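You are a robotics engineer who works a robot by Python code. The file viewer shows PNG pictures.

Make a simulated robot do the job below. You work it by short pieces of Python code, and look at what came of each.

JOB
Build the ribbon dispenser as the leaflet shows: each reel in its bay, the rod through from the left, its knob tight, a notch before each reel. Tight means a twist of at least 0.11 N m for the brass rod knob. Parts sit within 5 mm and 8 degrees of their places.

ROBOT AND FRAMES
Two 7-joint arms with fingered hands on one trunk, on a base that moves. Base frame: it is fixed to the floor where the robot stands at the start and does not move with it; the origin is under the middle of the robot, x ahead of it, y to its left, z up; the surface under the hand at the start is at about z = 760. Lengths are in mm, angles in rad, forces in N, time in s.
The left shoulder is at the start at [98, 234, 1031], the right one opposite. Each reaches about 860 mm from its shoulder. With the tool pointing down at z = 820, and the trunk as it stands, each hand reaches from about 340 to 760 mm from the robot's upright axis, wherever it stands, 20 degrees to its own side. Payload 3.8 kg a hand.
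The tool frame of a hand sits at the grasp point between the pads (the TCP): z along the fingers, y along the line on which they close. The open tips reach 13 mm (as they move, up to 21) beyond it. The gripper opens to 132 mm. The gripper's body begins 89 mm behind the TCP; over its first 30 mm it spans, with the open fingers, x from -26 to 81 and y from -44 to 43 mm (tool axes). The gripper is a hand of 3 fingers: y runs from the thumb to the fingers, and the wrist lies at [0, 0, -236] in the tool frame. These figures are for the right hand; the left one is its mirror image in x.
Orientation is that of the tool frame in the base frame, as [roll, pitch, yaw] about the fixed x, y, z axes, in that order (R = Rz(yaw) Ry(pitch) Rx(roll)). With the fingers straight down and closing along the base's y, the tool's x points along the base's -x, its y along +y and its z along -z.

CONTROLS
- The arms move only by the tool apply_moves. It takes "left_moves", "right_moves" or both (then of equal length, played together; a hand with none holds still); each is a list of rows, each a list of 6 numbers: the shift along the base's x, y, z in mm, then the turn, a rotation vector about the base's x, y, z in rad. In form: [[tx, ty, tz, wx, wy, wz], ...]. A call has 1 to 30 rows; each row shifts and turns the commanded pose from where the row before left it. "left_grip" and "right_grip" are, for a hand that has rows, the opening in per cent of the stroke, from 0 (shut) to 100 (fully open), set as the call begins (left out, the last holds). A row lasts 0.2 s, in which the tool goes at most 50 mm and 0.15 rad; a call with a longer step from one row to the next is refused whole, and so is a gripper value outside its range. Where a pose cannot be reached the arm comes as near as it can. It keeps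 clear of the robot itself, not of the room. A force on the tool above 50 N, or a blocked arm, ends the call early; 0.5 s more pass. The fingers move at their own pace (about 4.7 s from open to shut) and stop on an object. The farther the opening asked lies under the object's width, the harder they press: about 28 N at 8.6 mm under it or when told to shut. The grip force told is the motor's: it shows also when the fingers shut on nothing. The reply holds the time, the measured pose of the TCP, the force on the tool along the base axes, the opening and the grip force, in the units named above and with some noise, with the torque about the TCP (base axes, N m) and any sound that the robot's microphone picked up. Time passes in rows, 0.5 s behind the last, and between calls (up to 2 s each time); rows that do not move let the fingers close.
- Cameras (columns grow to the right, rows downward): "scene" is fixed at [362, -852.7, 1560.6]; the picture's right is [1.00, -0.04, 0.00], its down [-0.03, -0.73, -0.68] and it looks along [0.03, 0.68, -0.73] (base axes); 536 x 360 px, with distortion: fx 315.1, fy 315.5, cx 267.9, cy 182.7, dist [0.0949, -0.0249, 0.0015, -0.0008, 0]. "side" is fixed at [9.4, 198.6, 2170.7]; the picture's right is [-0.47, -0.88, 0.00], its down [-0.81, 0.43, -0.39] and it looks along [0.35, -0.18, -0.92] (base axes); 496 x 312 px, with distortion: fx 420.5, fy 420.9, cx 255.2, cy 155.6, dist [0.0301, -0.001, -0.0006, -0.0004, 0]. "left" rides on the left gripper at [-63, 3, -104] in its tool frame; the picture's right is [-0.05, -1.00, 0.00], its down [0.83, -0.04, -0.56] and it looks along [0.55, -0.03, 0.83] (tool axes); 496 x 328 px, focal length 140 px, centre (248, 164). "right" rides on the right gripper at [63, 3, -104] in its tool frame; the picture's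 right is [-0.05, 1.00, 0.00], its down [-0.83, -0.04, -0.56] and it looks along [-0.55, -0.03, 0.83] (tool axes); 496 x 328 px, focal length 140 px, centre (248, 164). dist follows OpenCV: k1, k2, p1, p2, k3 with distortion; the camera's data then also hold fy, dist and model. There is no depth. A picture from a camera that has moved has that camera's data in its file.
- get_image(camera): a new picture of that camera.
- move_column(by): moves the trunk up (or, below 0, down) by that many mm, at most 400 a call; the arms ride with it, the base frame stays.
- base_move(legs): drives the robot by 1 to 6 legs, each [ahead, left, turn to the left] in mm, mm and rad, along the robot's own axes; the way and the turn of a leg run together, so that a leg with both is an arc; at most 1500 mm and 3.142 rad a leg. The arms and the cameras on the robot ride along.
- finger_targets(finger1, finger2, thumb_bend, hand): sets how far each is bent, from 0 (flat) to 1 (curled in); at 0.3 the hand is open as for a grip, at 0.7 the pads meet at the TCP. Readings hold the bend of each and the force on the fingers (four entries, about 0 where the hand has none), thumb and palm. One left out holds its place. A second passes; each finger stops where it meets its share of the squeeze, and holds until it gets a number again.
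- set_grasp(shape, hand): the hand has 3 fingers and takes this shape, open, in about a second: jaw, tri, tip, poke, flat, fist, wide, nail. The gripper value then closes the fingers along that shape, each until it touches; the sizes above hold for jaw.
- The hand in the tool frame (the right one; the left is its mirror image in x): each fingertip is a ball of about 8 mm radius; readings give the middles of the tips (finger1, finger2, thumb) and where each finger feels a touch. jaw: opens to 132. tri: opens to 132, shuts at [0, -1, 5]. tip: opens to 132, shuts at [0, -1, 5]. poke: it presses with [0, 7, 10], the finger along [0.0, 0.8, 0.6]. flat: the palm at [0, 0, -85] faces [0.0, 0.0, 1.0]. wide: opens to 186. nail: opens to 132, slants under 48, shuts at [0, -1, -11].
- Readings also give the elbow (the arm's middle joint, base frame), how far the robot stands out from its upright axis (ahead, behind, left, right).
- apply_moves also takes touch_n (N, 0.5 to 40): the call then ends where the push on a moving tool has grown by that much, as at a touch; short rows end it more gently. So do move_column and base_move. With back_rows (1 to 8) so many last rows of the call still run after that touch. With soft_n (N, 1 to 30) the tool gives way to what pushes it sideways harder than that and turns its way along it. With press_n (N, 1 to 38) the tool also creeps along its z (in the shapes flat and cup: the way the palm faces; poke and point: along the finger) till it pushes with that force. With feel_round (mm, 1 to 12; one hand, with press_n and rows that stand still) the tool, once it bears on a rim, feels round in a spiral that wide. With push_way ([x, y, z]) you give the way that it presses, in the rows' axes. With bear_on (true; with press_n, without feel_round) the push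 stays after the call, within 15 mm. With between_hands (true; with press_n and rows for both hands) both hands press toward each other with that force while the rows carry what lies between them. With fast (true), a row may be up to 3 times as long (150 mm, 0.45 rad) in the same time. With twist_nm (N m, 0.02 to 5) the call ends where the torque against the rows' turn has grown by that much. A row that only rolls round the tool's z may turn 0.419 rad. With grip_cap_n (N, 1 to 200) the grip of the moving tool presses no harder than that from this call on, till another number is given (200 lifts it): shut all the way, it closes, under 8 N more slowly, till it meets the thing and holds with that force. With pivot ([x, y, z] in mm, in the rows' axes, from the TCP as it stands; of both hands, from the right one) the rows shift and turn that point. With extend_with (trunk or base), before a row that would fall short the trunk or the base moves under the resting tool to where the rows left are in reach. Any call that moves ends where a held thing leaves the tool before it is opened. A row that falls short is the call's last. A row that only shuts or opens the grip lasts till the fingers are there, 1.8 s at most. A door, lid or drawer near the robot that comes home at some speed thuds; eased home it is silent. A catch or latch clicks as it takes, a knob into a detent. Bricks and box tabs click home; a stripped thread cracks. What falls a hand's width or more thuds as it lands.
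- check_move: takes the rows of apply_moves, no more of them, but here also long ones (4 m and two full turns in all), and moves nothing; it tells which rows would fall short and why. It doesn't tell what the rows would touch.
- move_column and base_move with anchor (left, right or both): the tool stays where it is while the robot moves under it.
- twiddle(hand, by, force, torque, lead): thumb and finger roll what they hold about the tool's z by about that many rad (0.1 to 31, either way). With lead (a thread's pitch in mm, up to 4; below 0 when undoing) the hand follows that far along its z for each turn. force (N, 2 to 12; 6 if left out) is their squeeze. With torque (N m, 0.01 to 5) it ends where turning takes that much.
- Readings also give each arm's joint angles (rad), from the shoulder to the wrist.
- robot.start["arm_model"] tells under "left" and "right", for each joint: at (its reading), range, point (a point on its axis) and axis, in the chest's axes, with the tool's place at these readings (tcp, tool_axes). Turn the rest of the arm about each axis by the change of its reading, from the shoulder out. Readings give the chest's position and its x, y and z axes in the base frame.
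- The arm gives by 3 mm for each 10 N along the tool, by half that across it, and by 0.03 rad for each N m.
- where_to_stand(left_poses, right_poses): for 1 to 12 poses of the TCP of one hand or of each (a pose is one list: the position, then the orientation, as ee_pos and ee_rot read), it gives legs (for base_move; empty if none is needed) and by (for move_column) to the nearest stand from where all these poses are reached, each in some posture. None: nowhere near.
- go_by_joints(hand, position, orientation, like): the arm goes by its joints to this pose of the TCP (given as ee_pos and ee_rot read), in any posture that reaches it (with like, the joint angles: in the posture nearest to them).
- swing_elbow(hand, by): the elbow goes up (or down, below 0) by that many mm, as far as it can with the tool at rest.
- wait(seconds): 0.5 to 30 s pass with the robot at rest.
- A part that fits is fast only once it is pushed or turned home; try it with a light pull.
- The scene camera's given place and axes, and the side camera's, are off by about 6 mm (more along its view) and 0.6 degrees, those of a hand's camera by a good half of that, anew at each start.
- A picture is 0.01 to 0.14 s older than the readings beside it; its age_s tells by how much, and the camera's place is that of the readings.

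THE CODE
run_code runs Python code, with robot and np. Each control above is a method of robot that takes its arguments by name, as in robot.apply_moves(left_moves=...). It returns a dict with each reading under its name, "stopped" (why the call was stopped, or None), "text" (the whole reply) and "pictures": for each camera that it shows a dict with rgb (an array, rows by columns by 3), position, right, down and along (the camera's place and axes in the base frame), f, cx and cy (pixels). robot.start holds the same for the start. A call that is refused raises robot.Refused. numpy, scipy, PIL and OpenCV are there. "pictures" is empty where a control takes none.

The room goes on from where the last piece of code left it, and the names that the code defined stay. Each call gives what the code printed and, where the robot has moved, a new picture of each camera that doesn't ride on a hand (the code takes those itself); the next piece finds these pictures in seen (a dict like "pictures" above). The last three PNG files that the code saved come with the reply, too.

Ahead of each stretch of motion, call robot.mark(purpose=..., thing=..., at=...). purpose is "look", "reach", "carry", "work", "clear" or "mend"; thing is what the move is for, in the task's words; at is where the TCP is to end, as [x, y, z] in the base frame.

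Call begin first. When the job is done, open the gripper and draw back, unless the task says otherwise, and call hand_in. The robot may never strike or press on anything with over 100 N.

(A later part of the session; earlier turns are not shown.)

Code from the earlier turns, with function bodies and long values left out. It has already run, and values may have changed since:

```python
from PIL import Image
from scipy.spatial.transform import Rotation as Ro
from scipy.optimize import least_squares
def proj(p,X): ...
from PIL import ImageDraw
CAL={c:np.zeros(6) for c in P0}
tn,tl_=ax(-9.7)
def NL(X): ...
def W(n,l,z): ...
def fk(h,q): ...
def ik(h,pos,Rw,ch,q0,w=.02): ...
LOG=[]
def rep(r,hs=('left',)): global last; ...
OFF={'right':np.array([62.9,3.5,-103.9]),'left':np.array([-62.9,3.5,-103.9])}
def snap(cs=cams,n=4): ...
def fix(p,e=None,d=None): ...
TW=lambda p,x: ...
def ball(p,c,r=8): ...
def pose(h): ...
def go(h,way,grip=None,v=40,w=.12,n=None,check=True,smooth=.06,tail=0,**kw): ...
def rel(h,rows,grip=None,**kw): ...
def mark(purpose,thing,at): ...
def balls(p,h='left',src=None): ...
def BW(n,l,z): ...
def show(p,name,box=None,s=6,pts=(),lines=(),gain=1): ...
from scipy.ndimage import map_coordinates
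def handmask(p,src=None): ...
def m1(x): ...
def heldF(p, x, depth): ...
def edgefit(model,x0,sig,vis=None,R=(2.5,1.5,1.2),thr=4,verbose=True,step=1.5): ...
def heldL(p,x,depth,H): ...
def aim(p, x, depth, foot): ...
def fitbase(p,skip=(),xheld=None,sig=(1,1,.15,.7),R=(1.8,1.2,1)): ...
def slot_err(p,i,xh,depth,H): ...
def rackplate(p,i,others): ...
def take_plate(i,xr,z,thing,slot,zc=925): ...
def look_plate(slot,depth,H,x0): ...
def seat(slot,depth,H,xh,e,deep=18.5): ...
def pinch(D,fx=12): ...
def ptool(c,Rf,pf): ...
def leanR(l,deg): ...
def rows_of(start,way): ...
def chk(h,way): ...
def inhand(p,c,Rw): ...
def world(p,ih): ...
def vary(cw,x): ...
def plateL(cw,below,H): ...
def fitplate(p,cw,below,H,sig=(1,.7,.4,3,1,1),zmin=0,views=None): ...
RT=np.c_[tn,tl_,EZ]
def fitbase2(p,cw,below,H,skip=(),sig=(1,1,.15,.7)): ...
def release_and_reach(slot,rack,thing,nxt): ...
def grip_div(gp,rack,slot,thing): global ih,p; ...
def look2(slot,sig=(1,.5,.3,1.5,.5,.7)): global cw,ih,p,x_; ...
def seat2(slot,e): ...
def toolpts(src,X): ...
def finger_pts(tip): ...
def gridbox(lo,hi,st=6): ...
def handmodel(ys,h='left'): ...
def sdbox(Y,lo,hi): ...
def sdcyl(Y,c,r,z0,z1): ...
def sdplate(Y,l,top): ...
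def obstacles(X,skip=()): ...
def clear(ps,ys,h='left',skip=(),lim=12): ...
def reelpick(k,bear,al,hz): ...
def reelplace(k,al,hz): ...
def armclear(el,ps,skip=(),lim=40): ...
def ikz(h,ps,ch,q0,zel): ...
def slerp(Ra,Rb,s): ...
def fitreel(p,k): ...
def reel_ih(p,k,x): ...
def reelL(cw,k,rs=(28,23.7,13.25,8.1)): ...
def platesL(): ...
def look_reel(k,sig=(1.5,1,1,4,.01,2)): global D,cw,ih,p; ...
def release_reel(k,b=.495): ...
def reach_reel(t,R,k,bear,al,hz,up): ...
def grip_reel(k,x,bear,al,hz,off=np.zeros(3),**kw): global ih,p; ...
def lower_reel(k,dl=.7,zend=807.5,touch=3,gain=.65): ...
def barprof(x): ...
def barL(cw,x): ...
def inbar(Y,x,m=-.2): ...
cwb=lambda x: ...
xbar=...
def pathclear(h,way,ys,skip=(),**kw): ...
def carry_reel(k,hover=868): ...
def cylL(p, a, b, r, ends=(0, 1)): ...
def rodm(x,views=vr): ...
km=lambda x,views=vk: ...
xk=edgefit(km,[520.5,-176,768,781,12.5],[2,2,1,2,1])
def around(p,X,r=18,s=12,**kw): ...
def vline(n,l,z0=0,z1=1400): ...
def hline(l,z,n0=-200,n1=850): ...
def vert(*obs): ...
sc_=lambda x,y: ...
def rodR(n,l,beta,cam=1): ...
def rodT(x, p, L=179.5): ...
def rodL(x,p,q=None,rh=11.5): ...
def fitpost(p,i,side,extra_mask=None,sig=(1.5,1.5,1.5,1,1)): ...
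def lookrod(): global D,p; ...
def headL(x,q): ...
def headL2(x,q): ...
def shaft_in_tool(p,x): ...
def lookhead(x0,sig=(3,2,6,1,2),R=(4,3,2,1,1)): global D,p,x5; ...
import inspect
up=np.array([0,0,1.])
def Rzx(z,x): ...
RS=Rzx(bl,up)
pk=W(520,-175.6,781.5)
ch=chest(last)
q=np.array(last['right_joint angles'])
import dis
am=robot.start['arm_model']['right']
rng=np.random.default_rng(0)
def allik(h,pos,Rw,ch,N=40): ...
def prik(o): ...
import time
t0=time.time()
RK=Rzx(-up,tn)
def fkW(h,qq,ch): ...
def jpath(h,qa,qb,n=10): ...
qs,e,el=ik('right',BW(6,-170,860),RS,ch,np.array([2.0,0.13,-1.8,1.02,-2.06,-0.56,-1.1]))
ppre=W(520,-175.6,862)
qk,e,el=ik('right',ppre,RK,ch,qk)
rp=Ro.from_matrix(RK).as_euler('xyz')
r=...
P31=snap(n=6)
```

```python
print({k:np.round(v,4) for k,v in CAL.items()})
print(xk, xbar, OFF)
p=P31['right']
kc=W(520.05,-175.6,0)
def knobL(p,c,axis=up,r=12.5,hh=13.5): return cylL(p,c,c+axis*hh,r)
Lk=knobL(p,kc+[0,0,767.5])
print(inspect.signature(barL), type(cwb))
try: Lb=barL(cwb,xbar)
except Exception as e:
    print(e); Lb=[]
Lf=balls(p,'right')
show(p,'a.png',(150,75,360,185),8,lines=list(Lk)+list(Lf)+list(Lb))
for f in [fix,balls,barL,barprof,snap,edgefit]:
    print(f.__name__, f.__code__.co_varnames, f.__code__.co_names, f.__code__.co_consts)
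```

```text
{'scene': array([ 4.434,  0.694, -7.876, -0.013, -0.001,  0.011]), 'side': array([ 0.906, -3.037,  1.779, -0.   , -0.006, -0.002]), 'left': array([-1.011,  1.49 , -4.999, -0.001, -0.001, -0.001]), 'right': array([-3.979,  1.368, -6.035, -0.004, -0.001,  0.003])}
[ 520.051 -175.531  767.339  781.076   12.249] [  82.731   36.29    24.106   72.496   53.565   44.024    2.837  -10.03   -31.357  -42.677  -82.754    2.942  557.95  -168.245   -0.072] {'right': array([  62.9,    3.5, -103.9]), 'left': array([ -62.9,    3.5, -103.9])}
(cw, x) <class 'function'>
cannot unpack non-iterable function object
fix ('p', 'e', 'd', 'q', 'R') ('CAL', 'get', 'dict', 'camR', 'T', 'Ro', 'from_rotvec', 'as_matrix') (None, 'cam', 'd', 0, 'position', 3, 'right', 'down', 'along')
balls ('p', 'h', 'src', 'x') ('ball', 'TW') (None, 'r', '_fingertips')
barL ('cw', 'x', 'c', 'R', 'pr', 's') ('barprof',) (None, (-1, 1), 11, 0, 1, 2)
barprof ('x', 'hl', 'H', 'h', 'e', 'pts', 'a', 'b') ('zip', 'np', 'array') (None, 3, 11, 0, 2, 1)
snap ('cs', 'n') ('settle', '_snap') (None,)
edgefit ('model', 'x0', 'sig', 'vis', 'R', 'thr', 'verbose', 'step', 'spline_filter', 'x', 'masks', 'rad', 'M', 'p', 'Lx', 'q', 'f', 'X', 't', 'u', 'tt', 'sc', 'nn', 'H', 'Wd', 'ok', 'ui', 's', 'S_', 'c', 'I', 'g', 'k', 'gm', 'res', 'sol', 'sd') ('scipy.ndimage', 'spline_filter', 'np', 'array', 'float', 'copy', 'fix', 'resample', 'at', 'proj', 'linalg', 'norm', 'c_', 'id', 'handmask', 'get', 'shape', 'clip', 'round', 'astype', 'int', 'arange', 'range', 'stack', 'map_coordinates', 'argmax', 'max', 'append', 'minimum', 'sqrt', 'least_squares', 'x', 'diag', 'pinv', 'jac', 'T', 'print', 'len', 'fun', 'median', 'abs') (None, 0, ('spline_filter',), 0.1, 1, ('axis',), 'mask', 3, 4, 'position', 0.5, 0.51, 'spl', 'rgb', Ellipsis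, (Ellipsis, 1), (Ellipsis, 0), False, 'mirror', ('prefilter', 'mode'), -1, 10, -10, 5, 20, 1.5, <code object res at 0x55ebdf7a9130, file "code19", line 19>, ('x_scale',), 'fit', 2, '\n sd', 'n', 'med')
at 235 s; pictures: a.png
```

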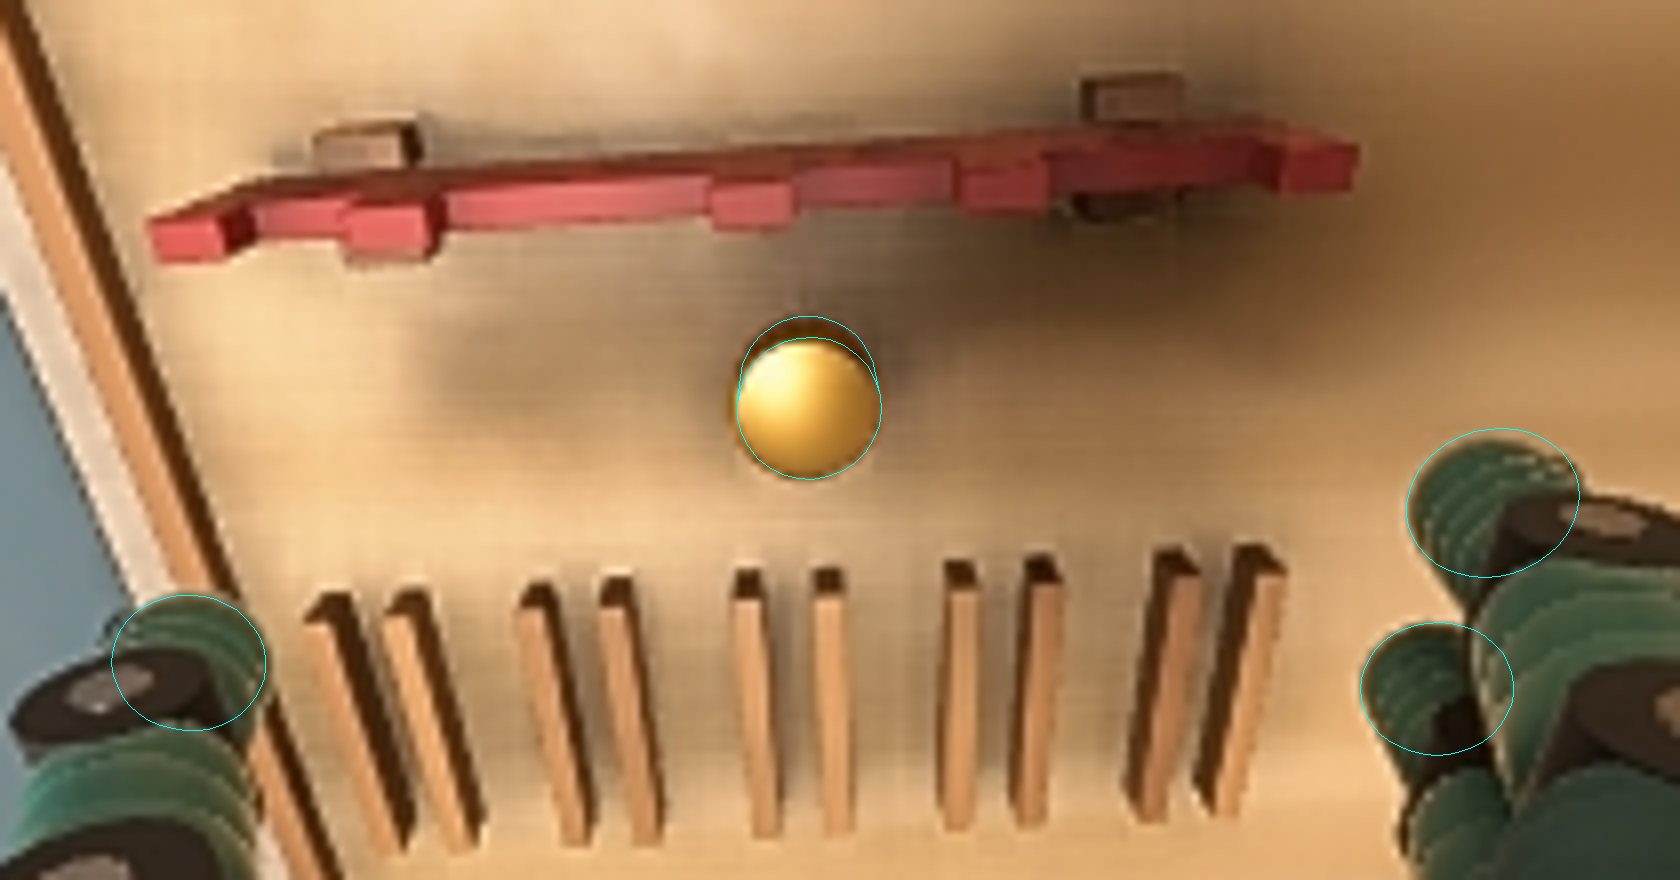

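```python
pk=W(519.9,-173.8,783.0)
mark('reach','knob',pk)
r=go('right',[(pk,RK)],grip=29,n=17)
rep(r,('right',))
P32=snap(['right','side'],n=8); p=P32['right']
def knobfit(ps,x0,sig):
    m=lambda x:[(p_,L_) for p_ in ps for L_ in cylL(p_,W(x[0],x[1],x[2]),W(x[0],x[1],x[3]),x[4])]
    return m
Lk=knobL(p,kc+[0,0,767.5])
a=show(p,'a.png',(188,110,308,210),12,lines=list(Lk)+list(balls(p,'right')))
b=show(p,'b.png',(188,110,308,210),12,gain=1.4)
```

```text
t 238.7 stopped: None
   left_touch : [[-4.1, 10.5, 4.3], None, None]
   right joints allow a turn about the tool's z of : [2.967, -2.967]
   stops so far : 1
   right NL [ 521.6 -175.2  783.2] xyz [484.6, -260.6, 783.2] rot [3.14, 0.006, -0.165] F [0.0, -1.7, 0.0] M [-0.04, -0.01, -0.02] w 38.7 g 0.0
     tips [[12.0, 26.8, 4.8], [-11.6, 26.9, 5.8], [0.1, -27.8, 3.5]] ff [0.0, 0.0, 0.1, 0.0, 0.0, 0.0] bend [0.58, 0.58, 0.58] q [2.032, 0.906, -1.388, 2.033, -1.543, 1.468, 0.028] elbow [ 502.8 -471.6 1048.6]
t 238.7 stopped: None
   left_touch : [[-4.1, 10.5, 4.3], None, None]
   right joints allow a turn about the tool's z of : [2.967, -2.967]
   stops so far : 1
   right NL [ 521.6 -175.2  783.2] xyz [484.6, -260.6, 783.2] rot [3.14, 0.006, -0.165] F [0.0, -1.7, 0.0] M [-0.04, -0.01, -0.02] w 38.7 g 0.0
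     tips [[12.0, 26.8, 4.8], [-11.6, 26.9, 5.8], [0.1, -27.8, 3.5]] ff [0.0, 0.0, 0.1, 0.0, 0.0, 0.0] bend [0.58, 0.58, 0.58] q [2.032, 0.906, -1.388, 2.033, -1.543, 1.468, 0.028] elbow [ 502.8 -471.6 1048.6]
at 239 s; pictures: scene, side, a.png, b.png
```

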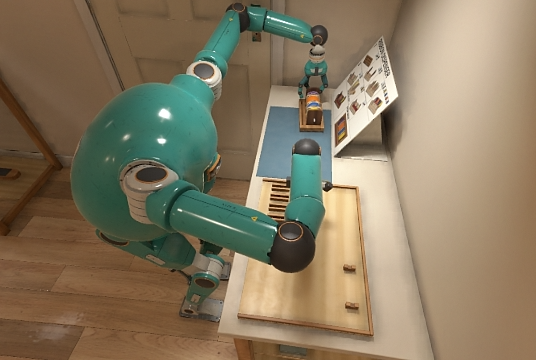

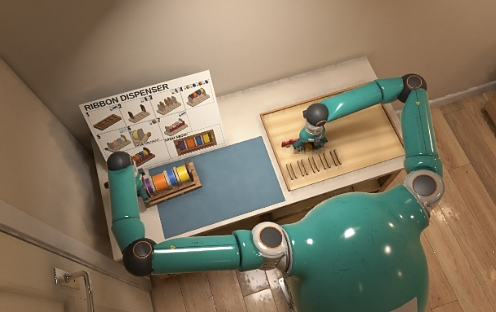

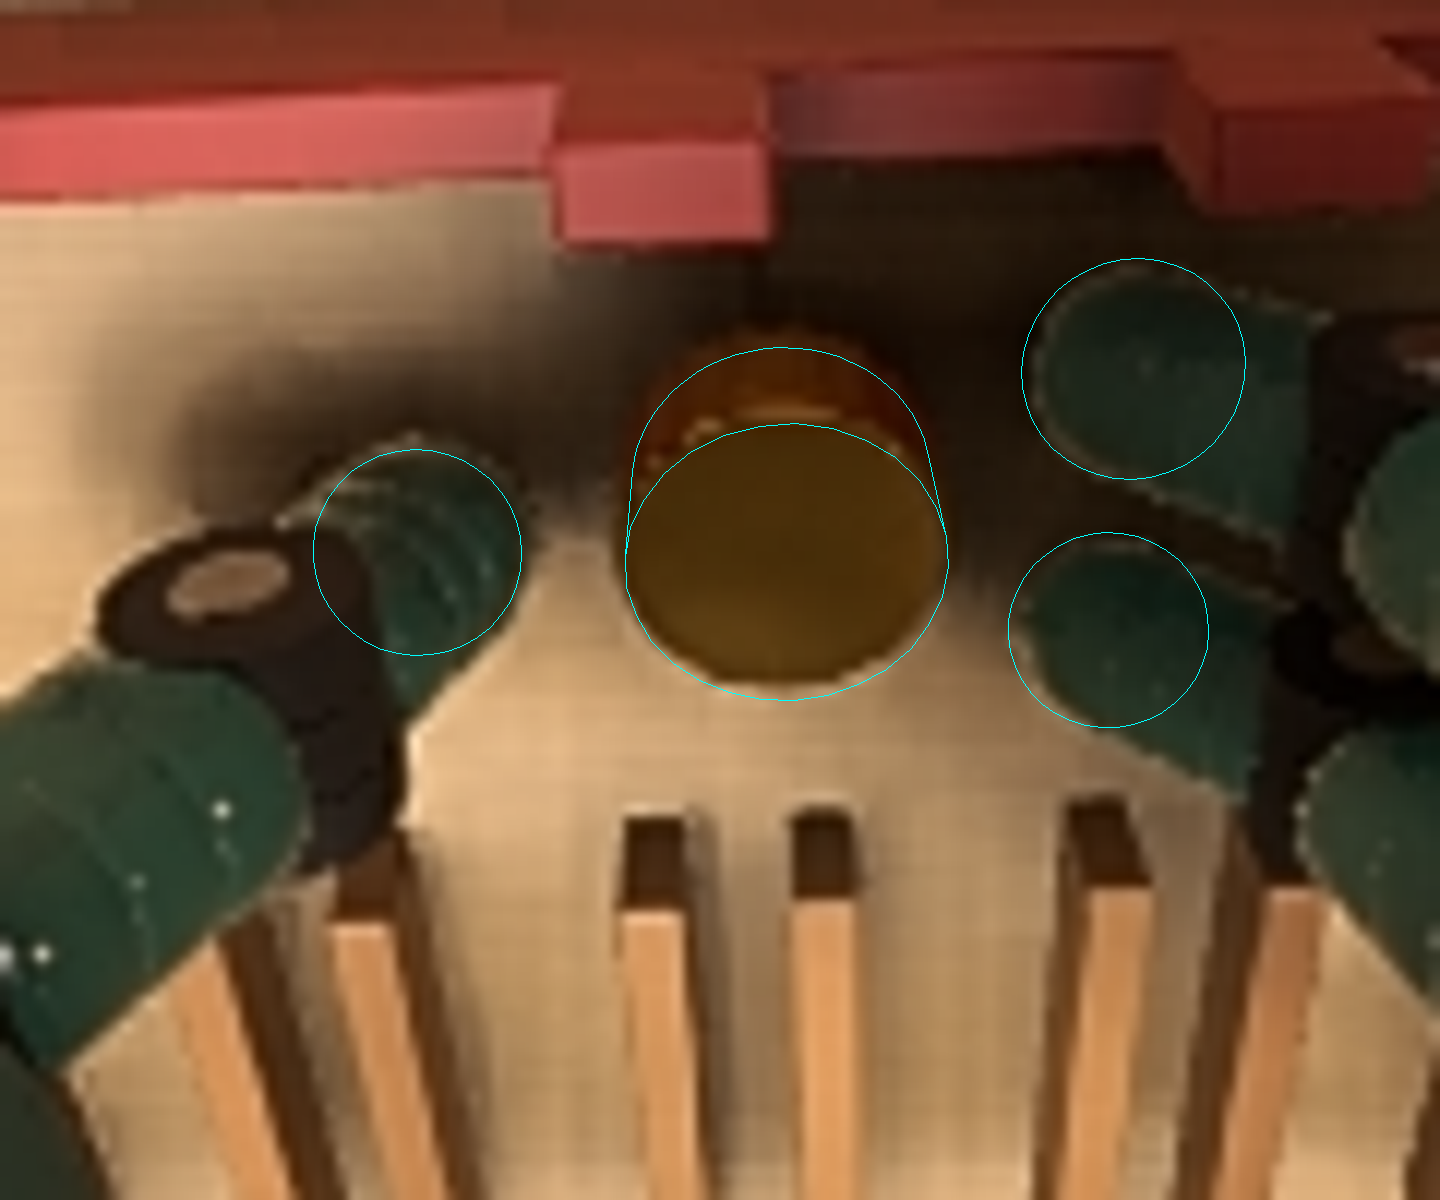

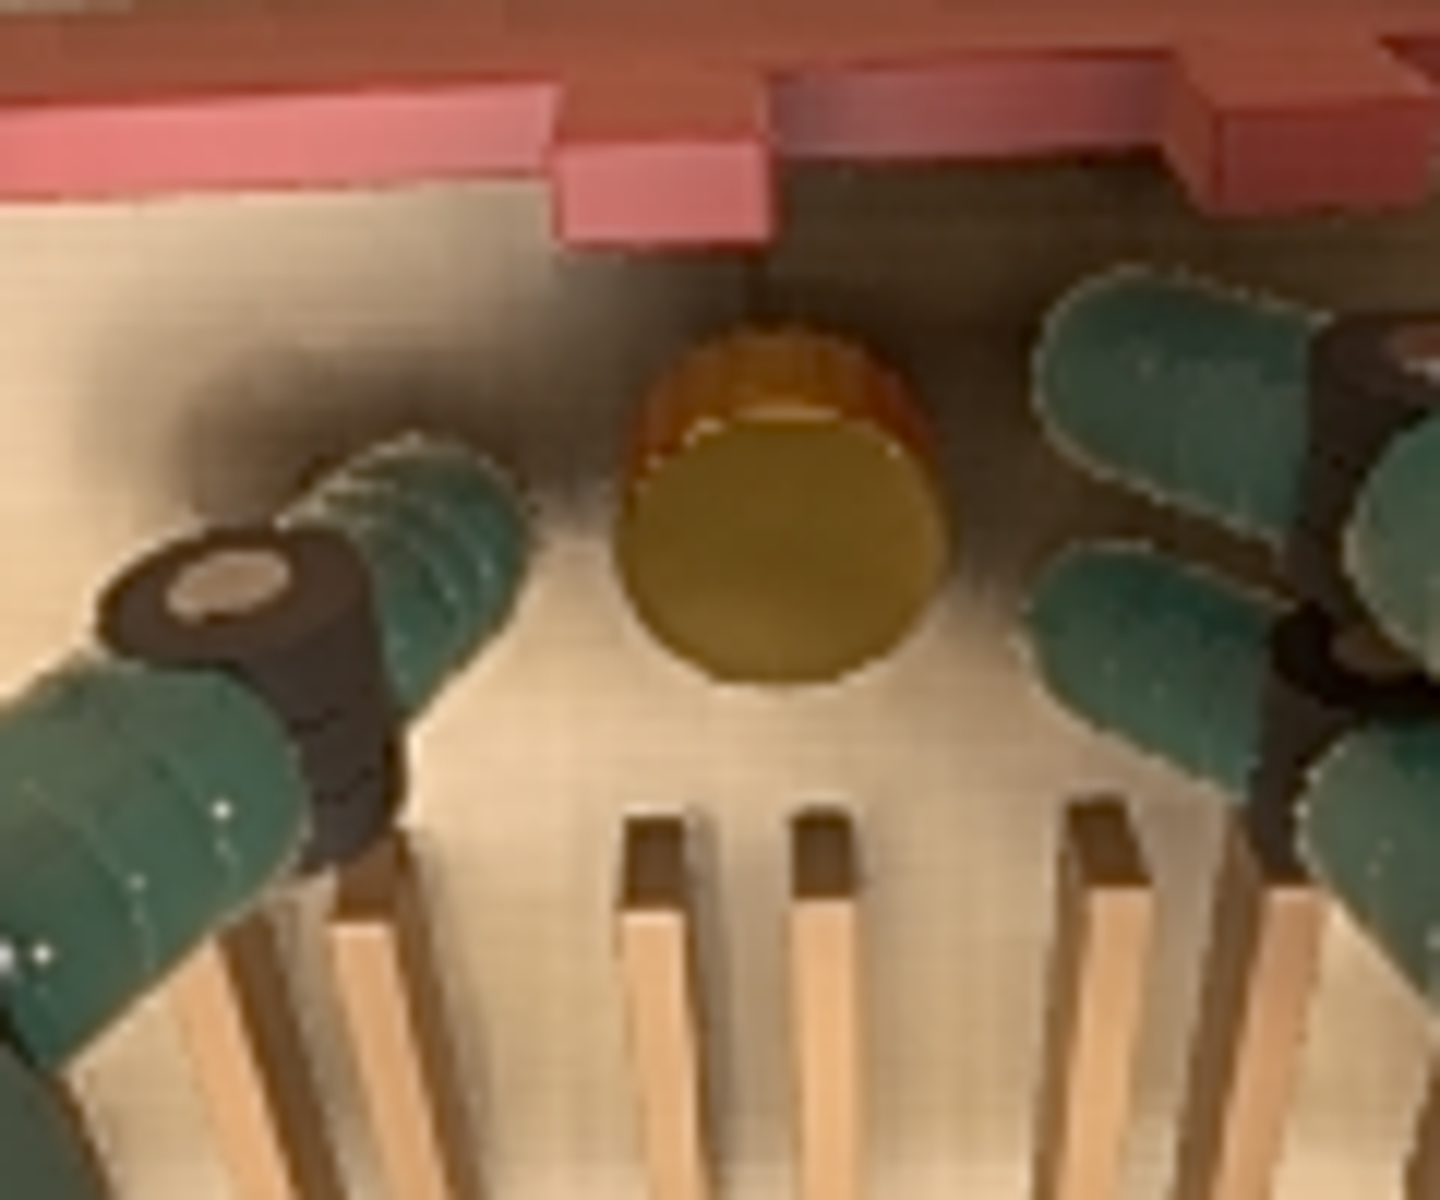

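```python
M=km(xk); print(len(M), type(M[0]), len(M[0]), np.shape(M[0][1]))
vs2=[P31['right'],P32['right']]
m=lambda x:[(p_,L_) for p_ in vs2 for L_ in cylL(p_,W(x[0],x[1],x[2]),W(x[0],x[1],x[3]),x[4])]
xk2=edgefit(m,np.array([521,-175.2,767.5,781,12.7]),np.array([2,2,0.7,1.5,0.5]))
p=P32['right']
print(NL(p['tcp']), 'knob top in tool', p['R'].T@(W(xk2[0],xk2[1],xk2[3])-p['tcp']))
m1_=lambda x:[(p,L_) for L_ in cylL(p,W(x[0],x[1],x[2]),W(x[0],x[1],x[3]),x[4])]
xk3=edgefit(m1_,xk2,np.array([2,2,0.3,0.5,0.5]))
print('knob top in tool', p['R'].T@(W(xk3[0],xk3[1],xk3[3])-p['tcp']))
for L_ in LOG:
    if L_.get('left_grasp_force',0)>3: print(L_['time'],L_['left_width'],L_['left_grasp_force'],L_['left_fingertips'],L_.get('left_touch'),L_['left_finger forces'])
```

```text
28 <class 'tuple'> 2 (2, 3)
fit [ 519.58 -175.3   765.2   778.15   13.02] 
 sd [0.26 0.07 0.54 0.48 0.08] n 171 med 0.72
[ 522.1 -174.8  782.9] knob top in tool [-2.455  0.473  4.719]
fit [ 519.97 -175.18  765.1   778.45   13.03] 
 sd [0.19 0.07 0.27 0.33 0.07] n 92 med 0.5
knob top in tool [-2.06   0.353  4.426]
12.8 4.4 28.1 [[-11.8, 8.7, 4.7], [12.0, 9.0, 5.2], [0.0, -8.5, 3.2]] [[-11.7, 4.1, 4.6], [11.9, 4.4, 4.2], [0.0, -3.1, 2.9]] [12.0, 12.4, 0.0, 0.0, 23.9, 0.1]
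17.6 4.7 28.0 [[-11.8, 8.7, 4.7], [12.0, 9.0, 5.2], [0.0, -8.5, 3.2]] [[-11.9, 4.0, 5.1], [12.5, 3.3, 5.7], [0.9, -3.9, 3.0]] [13.3, 13.4, 0.0, 0.1, 26.7, 0.1]
18.7 4.7 28.4 [[-11.8, 8.7, 4.7], [12.0, 9.0, 5.2], [0.0, -8.5, 3.2]] [[-12.3, 4.1, 5.0], [12.7, 4.5, 5.0], [0.5, -4.6, 2.4]] [13.3, 13.3, 0.0, 0.1, 26.6, 0.0]
21.3 4.8 28.5 [[-11.8, 8.7, 4.7], [12.0, 9.0, 5.2], [0.0, -8.5, 3.2]] [[-11.8, 4.4, 3.3], [12.5, 4.0, 4.0], [-0.6, -3.5, 3.3]] [13.8, 13.9, 0.0, 0.0, 27.7, 0.0]
22.9 4.8 28.0 [[-11.8, 8.7, 4.7], [12.0, 9.0, 5.2], [0.0, -8.5, 3.2]] [[-13.2, 4.0, 3.8], [11.7, 3.9, 4.3], [0.2, -3.5, 2.8]] [14.7, 14.9, 0.0, 0.0, 29.5, 0.1]
24.1 4.5 27.8 [[-11.8, 8.7, 4.7], [12.0, 9.0, 5.2], [0.0, -8.5, 3.2]] [[-11.9, 4.0, 4.5], [12.0, 3.1, 4.3], [0.3, -3.8, 4.6]] [13.7, 14.0, 0.0, 0.1, 27.9, 0.0]
25.2 4.5 28.0 [[-11.8, 8.7, 4.7], [12.0, 9.0, 5.2], [0.0, -8.5, 3.2]] [[-11.8, 4.0, 4.5], [11.9, 4.1, 3.5], [0.4, -4.4, 4.8]] [13.6, 13.6, 0.0, 0.1, 27.2, 0.0]
26.7 5.3 27.8 [[-11.8, 8.7, 4.7], [12.1, 8.6, 3.7], [0.0, -8.5, 3.2]] [[-12.1, 4.4, 3.5], [11.8, 4.1, 3.2], [0.1, -4.2, 3.1]] [15.9, 16.2, 0.0, 0.0, 32.0, 0.0]
27.3 5.0 28.0 [[-11.8, 9.9, 5.2], [12.3, 9.5, 4.4], [0.0, -8.5, 3.2]] [[-11.4, 4.8, 5.1], [12.6, 4.9, 4.8], [0.5, -2.9, 2.7]] [14.7, 14.4, 0.0, 0.1, 29.0, 0.0]
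36.2 3.7 28.0 [[-11.7, 9.0, 4.9], [12.1, 9.4, 5.2], [-0.1, -10.0, 3.7]] [[-11.4, 4.3, 5.0], [12.3, 4.5, 5.2], [-0.1, -4.3, 3.4]] [13.0, 12.8, 0.0, 0.0, 25.3, 0.1]
40.6 3.7 28.0 [[-11.7, 9.0, 4.9], [12.1, 9.4, 5.2], [-0.9, -9.2, 3.2]] [[-11.3, 3.7, 4.5], [12.4, 4.1, 4.6], [-0.5, -3.8, 4.4]] [13.3, 13.0, 0.0, 0.1, 26.3, 0.1]
41.3 3.7 28.2 [[-11.7, 9.0, 4.9], [12.1, 9.4, 5.2], [-0.9, -9.2, 3.2]] [[-12.4, 4.2, 4.5], [11.5, 4.0, 4.5], [0.3, -3.9, 4.1]] [13.2, 13.1, 0.1, 0.1, 26.1, 0.0]
43.5 3.7 28.0 [[-11.7, 9.0, 4.9], [12.1, 9.4, 5.2], [-0.9, -9.2, 3.2]] [[-12.0, 3.9, 5.1], [11.9, 3.2, 5.7], [-1.0, -4.4, 4.3]] [13.3, 13.2, 0.0, 0.1, 26.6, 0.0]
52.2 46.5 7.7 [[-12.2, 17.8, 2.1], [11.5, 39.9, 5.6], [0.4, -30.7, 3.4]] [None, [10.9, 34.2, 5.5], [1.0, -24.4, 2.5]] [0.0, 10.9, 0.1, 0.0, 11.1, 0.1]
57.3 49.3 7.1 [[-12.0, 27.9, 3.7], [11.8, 35.8, 4.5], [-0.2, -34.1, 5.0]] [None, [10.4, 29.3, 4.5], [1.5, -27.0, 3.6]] [0.0, 5.0, 0.0, 0.1, 5.0, 0.0]
58.4 49.1 5.9 [[-12.0, 27.9, 3.7], [11.8, 35.8, 4.5], [-0.2, -34.1, 5.0]] [None, [10.0, 30.5, 4.9], [1.3, -26.9, 4.3]] [0.0, 5.7, 0.1, 0.0, 5.5, 0.1]
60.8 49.1 5.9 [[-12.0, 27.9, 3.7], [11.8, 35.8, 4.5], [0.3, -33.3, 4.9]] [None, [10.4, 31.5, 5.4], [0.7, -26.7, 3.2]] [0.0, 5.3, 0.1, 0.0, 5.5, 0.1]
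68.7 45.5 7.5 [[-11.9, 17.1, 2.7], [12.1, 39.1, 6.1], [0.2, -29.3, 3.0]] [None, [11.0, 34.4, 4.4], [0.6, -22.9, 4.1]] [0.0, 12.3, 0.0, 0.0, 12.3, 0.0]
73.9 48.8 3.9 [[-11.9, 28.1, 5.7], [12.3, 36.4, 5.8], [0.1, -34.1, 3.3]] [None, [9.7, 29.7, 5.3], [1.9, -26.4, 5.2]] [0.0, 4.2, 0.0, 0.0, 4.2, 0.0]
74.6 48.8 3.9 [[-11.9, 28.1, 5.7], [12.3, 36.4, 5.8], [0.1, -34.1, 3.3]] [None, [9.8, 30.0, 4.7], [0.8, -26.7, 4.7]] [0.1, 4.1, 0.0, 0.0, 4.3, 0.1]
76.7 48.9 4.2 [[-11.9, 28.1, 5.7], [12.3, 36.4, 5.8], [0.1, -34.1, 3.3]] [None, [10.1, 29.9, 4.9], [0.5, -27.0, 4.7]] [0.1, 4.5, 0.0, 0.1, 4.8, 0.1]
84.6 46.4 7.5 [[-12.2, 17.8, 2.4], [12.6, 38.5, 5.0], [-0.2, -30.2, 3.6]] [None, [10.8, 32.7, 5.1], [0.7, -23.9, 2.7]] [0.0, 11.1, 0.0, 0.0, 11.1, 0.0]
90.3 48.6 3.9 [[-12.4, 26.2, 3.3], [12.0, 35.7, 5.0], [-0.3, -34.3, 3.6]] [None, [10.5, 30.0, 4.5], [0.5, -26.1, 4.1]] [0.1, 4.7, 0.1, 0.0, 4.8, 0.0]
91.2 48.3 3.6 [[-12.4, 26.2, 3.3], [11.7, 35.8, 5.5], [-0.3, -34.3, 3.6]] [None, [9.8, 30.1, 4.7], [0.9, -27.0, 3.4]] [0.1, 5.2, 0.0, 0.0, 5.2, 0.0]
93.3 49.4 4.6 [[-11.8, 27.1, 6.0], [11.8, 35.1, 6.1], [0.8, -35.0, 3.6]] [None, [10.7, 28.6, 4.8], [0.8, -27.9, 3.9]] [0.1, 4.2, 0.0, 0.0, 5.0, 0.0]
101.8 74.5 12.9 [[-12.7, 57.5, 5.9], [12.0, 34.0, 6.8], [0.0, -30.7, 3.6]] [None, [11.3, 29.3, 4.9], [1.8, -25.6, 2.3]] [0.0, 13.0, 0.0, 0.0, 12.6, 0.0]
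107.9 73.6 13.8 [[-12.7, 57.5, 5.9], [11.9, 35.1, 6.2], [-0.9, -29.9, 4.6]] [None, [11.9, 30.8, 5.4], [1.9, -23.9, 2.7]] [0.0, 13.3, 0.1, 0.1, 13.0, 0.0]
111.2 73.5 13.3 [[-12.7, 57.5, 5.9], [11.9, 35.1, 6.2], [-0.9, -29.9, 4.6]] [None, [11.2, 29.9, 4.3], [1.7, -24.0, 3.2]] [0.1, 13.5, 0.0, 0.0, 13.0, 0.1]
120.0 76.3 11.0 [[-12.7, 57.5, 5.9], [11.9, 32.9, 6.1], [-0.3, -32.6, 4.1]] [None, [11.4, 27.9, 6.4], [1.0, -26.4, 5.6]] [0.0, 11.1, 0.0, 0.0, 11.2, 0.0]
125.4 76.0 12.7 [[-12.7, 57.5, 5.9], [11.9, 32.9, 6.1], [-0.3, -32.6, 4.1]] [None, [11.5, 28.5, 5.1], [0.4, -25.8, 3.9]] [0.0, 12.0, 0.0, 0.0, 12.0, 0.1]
129.8 75.6 12.5 [[-12.7, 57.5, 5.9], [11.9, 32.9, 6.1], [0.3, -31.2, 4.3]] [None, [11.4, 28.2, 5.3], [1.9, -26.0, 4.0]] [0.1, 12.2, 0.0, 0.0, 12.1, 0.1]
138.6 77.3 6.8 [[-12.7, 57.5, 5.9], [12.4, 32.5, 5.9], [0.3, -34.1, 4.7]] [None, [9.2, 27.3, 6.0], [0.6, -28.0, 5.5]] [0.0, 6.9, 0.0, 0.0, 6.7, 0.0]
144.0 77.5 6.8 [[-12.7, 57.5, 5.9], [12.1, 31.8, 4.9], [0.3, -34.1, 4.7]] [None, [9.3, 25.6, 5.9], [1.3, -27.7, 5.9]] [0.0, 6.8, 0.0, 0.0, 6.9, 0.1]
148.4 78.3 7.6 [[-12.7, 57.5, 5.9], [11.5, 30.6, 4.8], [0.9, -34.7, 4.9]] [None, [10.4, 26.0, 6.6], [0.7, -28.0, 4.9]] [0.0, 7.2, 0.0, 0.0, 7.2, 0.0]
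157.9 76.4 11.2 [[-12.7, 57.5, 5.9], [11.7, 32.9, 6.0], [0.0, -32.8, 4.4]] [None, [10.0, 27.7, 7.6], [0.2, -26.6, 6.1]] [0.0, 10.8, 0.0, 0.1, 10.8, 0.0]
163.2 75.7 11.6 [[-12.7, 57.5, 5.9], [11.7, 32.9, 6.0], [0.0, -32.8, 4.4]] [None, [10.1, 27.9, 6.6], [0.0, -26.3, 4.8]] [0.0, 11.9, 0.0, 0.0, 11.4, 0.1]
166.7 76.2 11.7 [[-12.7, 57.5, 5.9], [11.7, 32.9, 6.0], [0.0, -32.8, 4.4]] [None, [9.2, 27.7, 6.9], [0.1, -26.9, 4.9]] [0.0, 11.7, 0.1, 0.1, 12.0, 0.0]
179.1 1.6 27.9 [[-12.2, 10.2, 4.9], [12.8, 9.8, 5.3], [0.3, -9.3, 4.2]] [[-11.5, 4.9, 5.2], [10.7, 5.0, 4.7], [-0.4, -2.8, 3.9]] [13.6, 12.8, 0.0, 0.0, 26.7, 0.0]
184.9 1.8 28.3 [[-12.2, 10.2, 4.9], [12.8, 9.8, 5.3], [0.3, -9.3, 4.2]] [[-12.1, 5.2, 5.2], [11.9, 5.3, 4.8], [-0.1, -3.4, 4.1]] [13.8, 13.7, 0.1, 0.1, 27.5, 0.0]
186.7 1.8 28.1 [[-12.2, 10.2, 4.9], [12.8, 9.8, 5.3], [0.3, -9.3, 4.2]] [[-12.3, 4.9, 5.4], [11.9, 5.0, 4.8], [0.6, -2.8, 4.0]] [13.9, 13.7, 0.0, 0.0, 27.5, 0.0]
187.6 1.8 28.8 [[-12.2, 10.2, 4.9], [12.8, 9.8, 5.3], [0.3, -9.3, 4.2]] [[-12.1, 5.3, 5.4], [11.9, 4.8, 5.3], [-0.8, -3.1, 4.0]] [13.9, 13.6, 0.0, 0.0, 27.5, 0.1]
189.7 1.8 28.2 [[-12.2, 10.2, 4.9], [12.8, 9.8, 5.3], [0.3, -9.3, 4.2]] [[-11.9, 4.8, 5.0], [12.2, 5.6, 4.4], [0.2, -3.1, 4.0]] [14.1, 13.6, 0.0, 0.1, 27.4, 0.1]
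193.4 1.9 27.7 [[-12.1, 9.1, 5.7], [11.9, 9.1, 5.0], [0.3, -9.3, 4.2]] [[-12.3, 4.2, 5.2], [12.1, 3.9, 5.0], [-0.5, -4.6, 3.7]] [14.3, 13.4, 0.0, 0.0, 27.6, 0.1]
204.5 0.1 12.5 [[-12.3, 4.1, 3.0], [12.4, 3.8, 4.4], [-0.6, -1.1, 0.5]] None [0.0, 0.0, 0.1, 0.0, 0.0, 0.0]
208.2 7.9 3.6 [[-12.2, 6.5, 3.4], [11.6, 7.7, 2.7], [-0.3, -6.1, 0.7]] [[-6.5, 12.6, -6.7], None, [-0.1, -3.4, -10.5]] [0.3, 0.2, 0.1, 0.0, 0.2, 0.1]
at 239 s; pictures: none, as the robot has not moved
```

```python
for L_ in LOG:
    if 170<L_['time']<182:
        R_=Ro.from_euler('xyz',L_['left_ee_rot']).as_matrix()
        tp=np.array(L_['left_ee_pos'])+np.array(L_['left_fingertips'])@R_.T
        tc=[None if t_ is None else (np.array(L_['left_ee_pos'])+R_@np.array(t_)).round(1)[2] for t_ in (L_.get('left_touch') or [])]
        print(L_['time'],NL(np.array(L_['left_ee_pos'])),tp[:,2].round(1),tc,L_['left_wrist_force'],L_['left_finger forces'])
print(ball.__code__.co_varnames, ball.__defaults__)
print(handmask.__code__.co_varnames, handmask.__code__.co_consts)
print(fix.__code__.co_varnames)
dis.dis(fix)
```

```text
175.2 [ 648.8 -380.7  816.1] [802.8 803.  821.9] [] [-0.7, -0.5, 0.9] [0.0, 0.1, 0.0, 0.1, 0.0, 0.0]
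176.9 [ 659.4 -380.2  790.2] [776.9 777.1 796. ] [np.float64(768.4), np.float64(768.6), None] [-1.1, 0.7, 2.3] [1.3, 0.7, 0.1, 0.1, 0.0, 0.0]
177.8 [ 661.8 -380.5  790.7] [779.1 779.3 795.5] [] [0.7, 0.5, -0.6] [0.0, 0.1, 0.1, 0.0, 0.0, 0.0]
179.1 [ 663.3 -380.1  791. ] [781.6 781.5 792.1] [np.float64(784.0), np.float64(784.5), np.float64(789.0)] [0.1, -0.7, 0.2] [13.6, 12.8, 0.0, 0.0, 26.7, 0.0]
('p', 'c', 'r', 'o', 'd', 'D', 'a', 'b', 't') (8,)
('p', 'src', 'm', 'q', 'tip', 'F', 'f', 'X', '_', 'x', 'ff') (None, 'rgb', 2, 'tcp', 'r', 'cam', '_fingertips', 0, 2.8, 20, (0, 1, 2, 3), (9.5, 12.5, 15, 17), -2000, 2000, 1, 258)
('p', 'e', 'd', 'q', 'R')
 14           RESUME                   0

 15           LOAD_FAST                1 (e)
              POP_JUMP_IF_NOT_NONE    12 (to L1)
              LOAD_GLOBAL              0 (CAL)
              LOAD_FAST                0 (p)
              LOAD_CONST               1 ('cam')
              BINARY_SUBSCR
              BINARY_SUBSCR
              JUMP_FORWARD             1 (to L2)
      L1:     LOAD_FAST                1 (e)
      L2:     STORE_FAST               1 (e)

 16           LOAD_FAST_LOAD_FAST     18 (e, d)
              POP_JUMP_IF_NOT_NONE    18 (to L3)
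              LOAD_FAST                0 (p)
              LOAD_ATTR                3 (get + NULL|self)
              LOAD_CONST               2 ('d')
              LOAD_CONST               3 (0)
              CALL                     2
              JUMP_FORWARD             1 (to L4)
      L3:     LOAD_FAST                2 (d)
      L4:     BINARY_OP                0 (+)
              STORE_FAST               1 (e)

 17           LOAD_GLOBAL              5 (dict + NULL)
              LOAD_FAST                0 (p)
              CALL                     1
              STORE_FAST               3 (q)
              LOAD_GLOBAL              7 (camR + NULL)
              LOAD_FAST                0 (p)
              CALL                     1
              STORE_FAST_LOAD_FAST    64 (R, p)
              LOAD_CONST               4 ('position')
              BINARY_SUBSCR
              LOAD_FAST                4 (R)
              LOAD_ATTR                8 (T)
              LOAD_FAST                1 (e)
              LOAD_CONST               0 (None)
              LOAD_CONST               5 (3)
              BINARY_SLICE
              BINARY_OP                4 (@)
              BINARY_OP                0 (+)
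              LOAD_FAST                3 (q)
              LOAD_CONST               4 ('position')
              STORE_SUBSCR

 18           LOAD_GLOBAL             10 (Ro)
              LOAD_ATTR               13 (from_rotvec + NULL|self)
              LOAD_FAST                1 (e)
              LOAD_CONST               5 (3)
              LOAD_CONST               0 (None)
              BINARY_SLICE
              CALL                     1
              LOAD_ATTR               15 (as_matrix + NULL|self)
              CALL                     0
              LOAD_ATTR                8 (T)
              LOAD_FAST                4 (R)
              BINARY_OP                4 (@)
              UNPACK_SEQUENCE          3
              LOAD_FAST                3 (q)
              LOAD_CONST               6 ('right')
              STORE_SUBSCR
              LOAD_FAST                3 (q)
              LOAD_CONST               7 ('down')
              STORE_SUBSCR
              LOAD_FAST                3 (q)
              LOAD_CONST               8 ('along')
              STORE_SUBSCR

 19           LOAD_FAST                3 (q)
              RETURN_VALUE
at 239 s; pictures: none, as the robot has not moved
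```

```python
from scipy.ndimage import spline_filter
def spl(p):
    if 'spl2' not in p: p['spl2']=[spline_filter(np.asarray(p['rgb'],float)[...,c],mode='mirror') for c in range(3)]
    return p['spl2']
def seg(a,b,n=6,m=0.12): 
    return np.array([a+(b-a)*t for t in np.linspace(m,1-m,n)])
def efit(model,x0,sig,Rs=(2.0,1.3,1.0),thr=5,verbose=True,xp=None):
    """model(x)-> list of (p, uv[n,2], ok[n] or None)"""
    x=np.array(x0,float); sig=np.array(sig,float); xp=x.copy() if xp is None else xp
    for rad in Rs:
        obs=[]
        for (p,uv,ok) in model(x):
            t=np.gradient(uv,axis=0); t/=np.linalg.norm(t,axis=1)[:,None]+1e-9
            nn=np.c_[-t[:,1],t[:,0]]
            s=np.arange(-rad-0.5,rad+0.51,0.1)
            S_=uv[:,None]+s[None,:,None]*nn[:,None]
            I=np.stack([map_coordinates(c,[S_[...,1],S_[...,0]],prefilter=False,mode='mirror') for c in spl(p)],-1)
            g=np.linalg.norm(I[:,10:]-I[:,:-10],axis=-1); k=g.argmax(1); gm=g.max(1)
            good=(k>0)&(k<g.shape[1]-1)&(gm>thr)
            if ok is not None: good&=ok
            obs.append((uv+s[k+5][:,None]*nn,nn,good*np.minimum(np.sqrt(gm/20),1.3)))
        def res(x):
            out=[]
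            for (p,uv,ok),(e,nn,w) in zip(model(x),obs):
                d=((uv-e)*nn).sum(1)[w>0]*w[w>0]/0.35
                out.append(np.sign(d)*np.sqrt(2*np.log1p(d*d/2)))
            return np.concatenate(out+[(x-xp)/sig])
        sol=least_squares(res,x,x_scale=sig); x=sol.x
    if verbose:
        sd=np.sqrt(np.diag(np.linalg.pinv(sol.jac.T@sol.jac)))
        print('fit',x.round(2),'\n sd',sd.round(2),'n',len(sol.fun)-len(x),'med',np.median(abs(sol.fun)).round(2))
    return x
def ballarc(pf,c,r,dirpx,half=70,n=12):
    # silhouette arc of a ball round picture direction dirpx (deg; 0=right, 90=down)
    d=c-pf['position']; D=np.linalg.norm(d); d=d/D
    a=pf['right']-d*(pf['right']@d); a/=np.linalg.norm(a); b=np.cross(d,a)
    t=np.radians(np.linspace(dirpx-half,dirpx+half,n))
    return c-d*r*r/D+r*np.sqrt(1-r*r/D/D)*(np.cos(t)[:,None]*a+np.sin(t)[:,None]*b)
def barE(b):
    # b: n,l,yaw,top,floor,halfthick, 10 edges
    u=tl_*np.cos(b[2])-tn*np.sin(b[2]); v=np.cross(u,up); c=W(b[0],b[1],0); e=b[6:16]; out=[]
    for i in range(5):
        a0,a1=e[2*i],e[2*i+1]
        Q=[c+u*a0+v*b[5],c+u*a1+v*b[5],c+u*a1-v*b[5],c+u*a0-v*b[5]]
        for j in range(4): out.append(seg(Q[j],Q[(j+1)%4],3,0.3)+up*b[3])
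    for i in range(4):
        a0,a1=e[2*i+1],e[2*i+2]
        for s in (-1,1): out.append(seg(c+u*a0+s*v*b[5],c+u*a1+s*v*b[5],5,0.35)+up*b[4])
    return out
def mcal(x):
    out=[]
    for j,p in enumerate(vs2):
        pf=fix(p,d=np.r_[x[:3],x[3:6]/1000])
        tips=p['r']['right_fingertips']
        for i,dp in enumerate([225,225,315]):
            out.append((p,proj(pf,ballarc(pf,TW(p,np.array(tips[i])+x[31+9*j+3*i:34+9*j+3*i]),x[6],dp if j==0 else (205 if i<2 else 325),45 if j==0 else 65)),None))
        pf=dict(pf,position=pf['position']+x[28:31]*(j-0.5))
        k=x[7:12]; t=np.linspace(0,2*np.pi,30)
        out.append((p,proj(pf,W(k[0],k[1],k[3])+k[4]*(np.cos(t)[:,None]*tn+np.sin(t)[:,None]*tl_)),None))
        t=np.linspace(-1.1,1.1,10)
        out.append((p,proj(pf,W(k[0],k[1],k[2])+k[4]*(np.cos(t)[:,None]*tn+np.sin(t)[:,None]*tl_)),None))
        for L_ in barE(x[12:28]): out.append((p,proj(pf,L_),None))
    return out
x0=np.r_[np.zeros(6),7.6,520,-175.4,768,781,12.8, 557.6,-168.2,0,803.5,791.8,3, 82.7,72.5,53.6,44,2.8,-10,-31.4,-42.7,-72.5,-82.7, np.zeros(3),np.zeros(18)]
sig=np.r_[2,2,3,5,5,5,0.5, 1,1,0.7,1.5,0.5, 1,1,0.01,1,1,0.5, 0.5,np.ones(8),0.5, np.ones(3)*0.5,np.ones(18)*0.6]
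xc=efit(mcal,x0,sig)
def drawuv(p,curves,name,box,s=8,gain=1):
    im=Image.fromarray(np.clip(np.asarray(p['rgb'],float)*gain,0,255).astype('uint8')).crop(box).resize(((box[2]-box[0])*s,(box[3]-box[1])*s),Image.BICUBIC)
    dr=ImageDraw.Draw(im)
    for uv in curves: dr.line([((u+0.5-box[0])*s,(v+0.5-box[1])*s) for u,v in uv],fill=(0,255,255))
    if name: im.save(name)
    return im
M=mcal(xc)
drawuv(vs2[0],[m[1] for m in M if m[0] is vs2[0]],'a.png',(150,75,360,185),8)
drawuv(vs2[1],[m[1] for m in M if m[0] is vs2[1]],'b.png',(70,90,420,200),5,1.3)
```

```text
fit [  -0.72    0.43   -0.2     2.23    1.46   -1.91    7.85  520.59 -174.63  766.47  781.69   12.41  557.74 -167.24    0.    805.42  793.77    2.72   82.63
   72.64   54.48   43.86    3.88  -10.72  -30.12  -41.88  -73.25  -83.03   -1.23    0.63    0.05   -0.74   -0.28   -0.11    0.03   -0.41    0.26   -0.01
    0.1     0.04   -0.18   -0.07   -0.1     0.05    0.72   -0.04    0.62    0.61    0.39] 
 sd [0.51 0.53 0.54 3.44 3.03 2.92 0.16 0.37 0.27 0.53 0.52 0.08 0.32 0.37 0.   0.46 0.47 0.03 0.35 0.34 0.35 0.3  0.28 0.41 0.3  0.3  0.34 0.35 0.28 0.18 0.26
 0.37 0.4  0.52 0.4  0.39 0.5  0.42 0.44 0.52 0.33 0.3  0.55 0.4  0.31 0.53 0.37 0.36 0.54] n 327 med 0.43
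at 239 s; pictures: a.png, b.png
```

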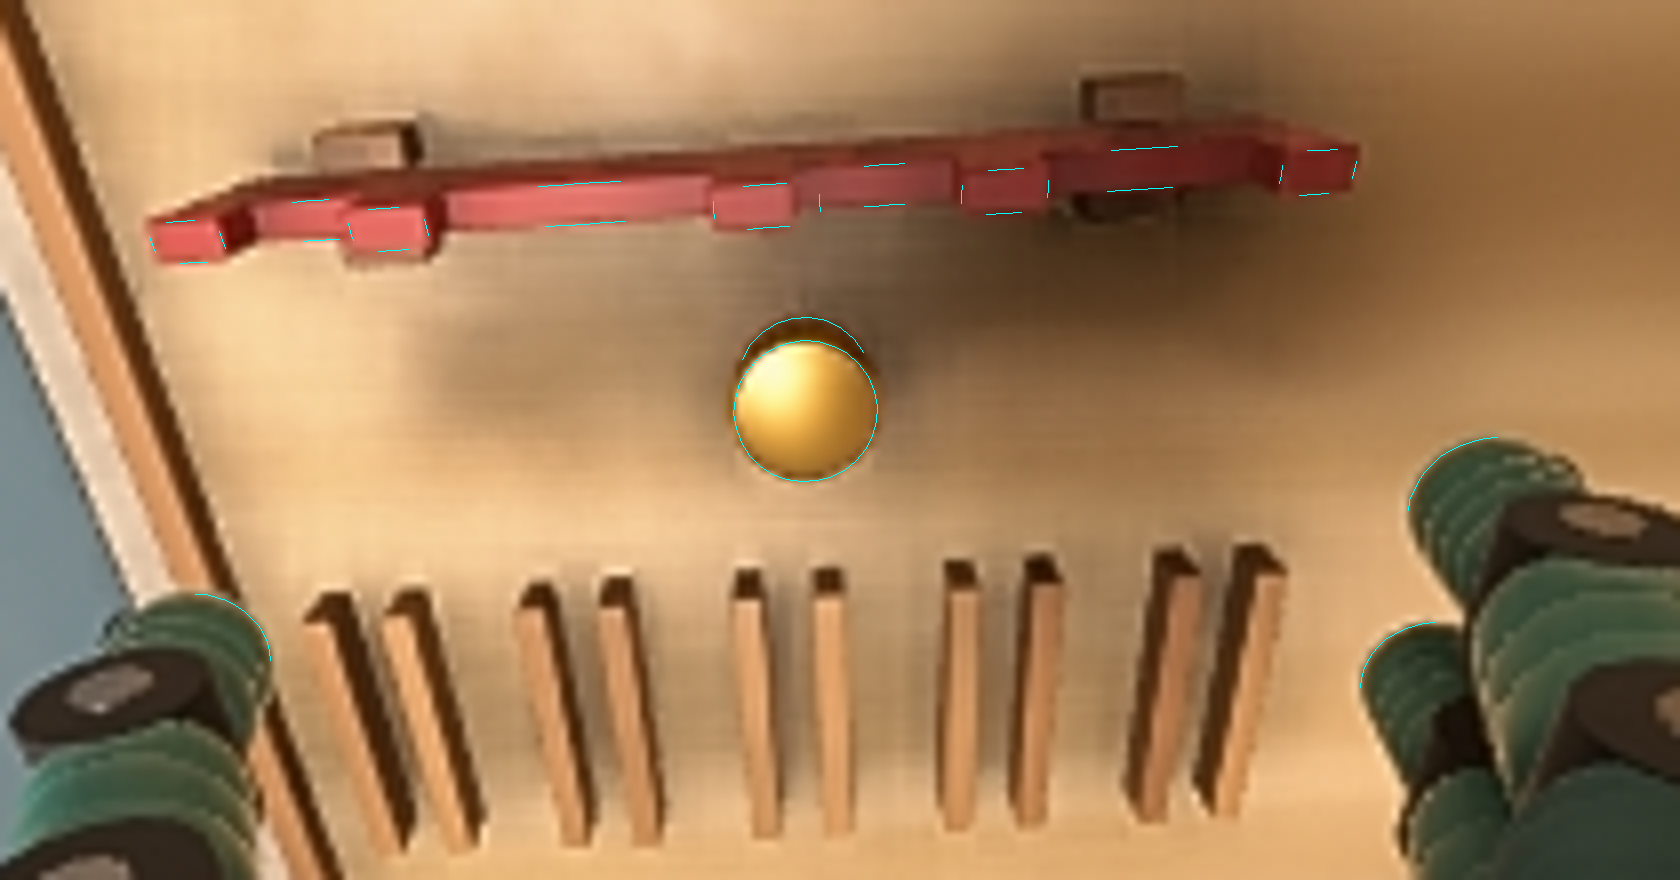

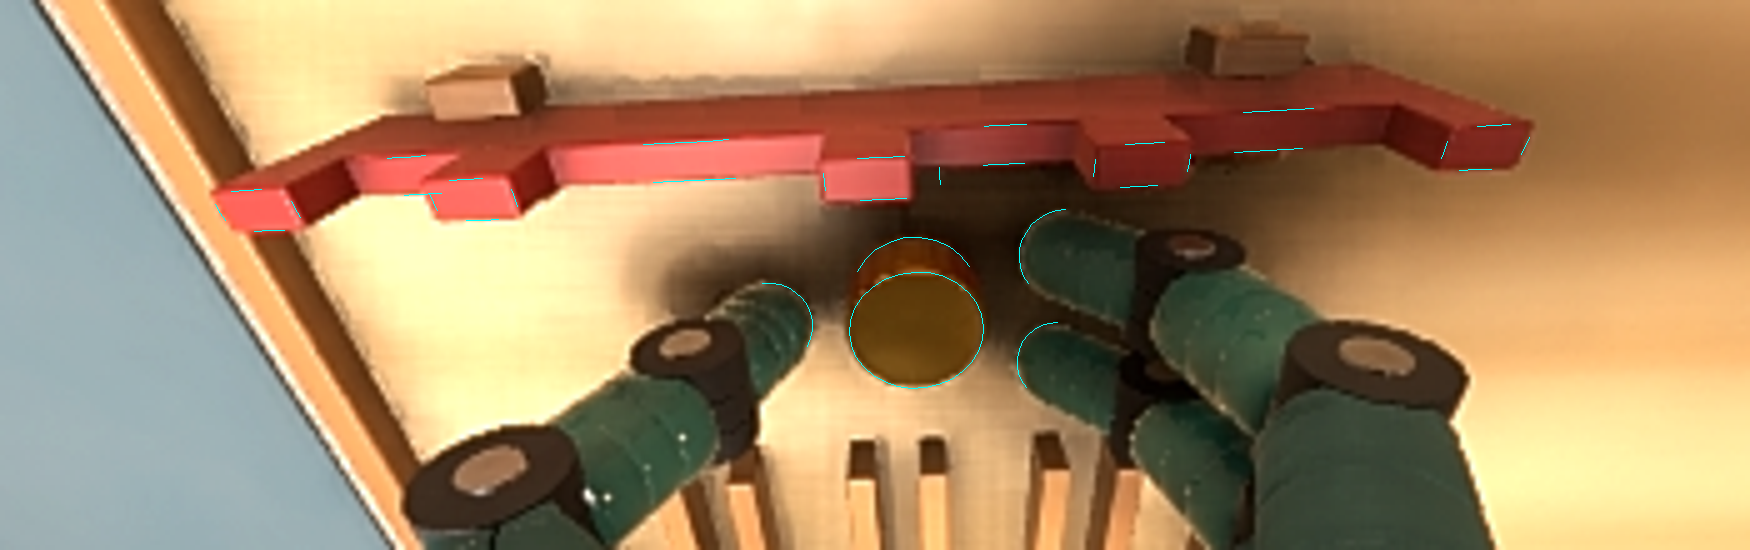

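```python
CAL['right']=CAL['right']+np.r_[xc[:3],xc[3:6]/1000]
xbar2=xc[12:28].copy(); xbar2[11]=-7.0
d_=-0.7*tn+1.0*tl_-1.5*up
mark('reach','knob',pose('right')[0]+d_)
r=rel('right',[list(d_)+[0,0,0]]+[[0]*6]*5,grip=0,grip_cap_n=14)
P33=snap(['right'],n=6); p=P33['right']
show(p,'a.png',(188,110,308,210),10,gain=1.4)
```

```text
t 240.3 stopped: None
   left_mean force : [0.11, 1.03, -0.25]
   left_touch : [[-3.5, 10.4, 4.8], None, None]
   right_mean force : [0.3, 0.76, 2.61]
   right_touch : [[7.6, 12.2, 5.9], [-7.7, 12.4, 3.3], [-0.3, -12.5, 5.4]]
   right joints allow a turn about the tool's z of : [2.967, -2.967]
   stops so far : 1
   right NL [ 520.1 -173.8  781.6] xyz [483.4, -258.9, 781.6] rot [3.142, 0.006, -0.165] F [0.3, 0.5, 2.6] M [0.03, -0.03, 0.01] w 17.5 g 14.1
     tips [[12.2, 15.4, 4.9], [-12.5, 16.1, 5.2], [0.1, -17.1, 3.9]] ff [7.0, 6.6, 0.0, 0.0, 14.0, 0.1] bend [0.65, 0.65, 0.64] q [2.03, 0.901, -1.389, 2.032, -1.546, 1.466, 0.031] elbow [ 503.  -470.3 1050.1]
at 240 s; pictures: scene, side, a.png
```

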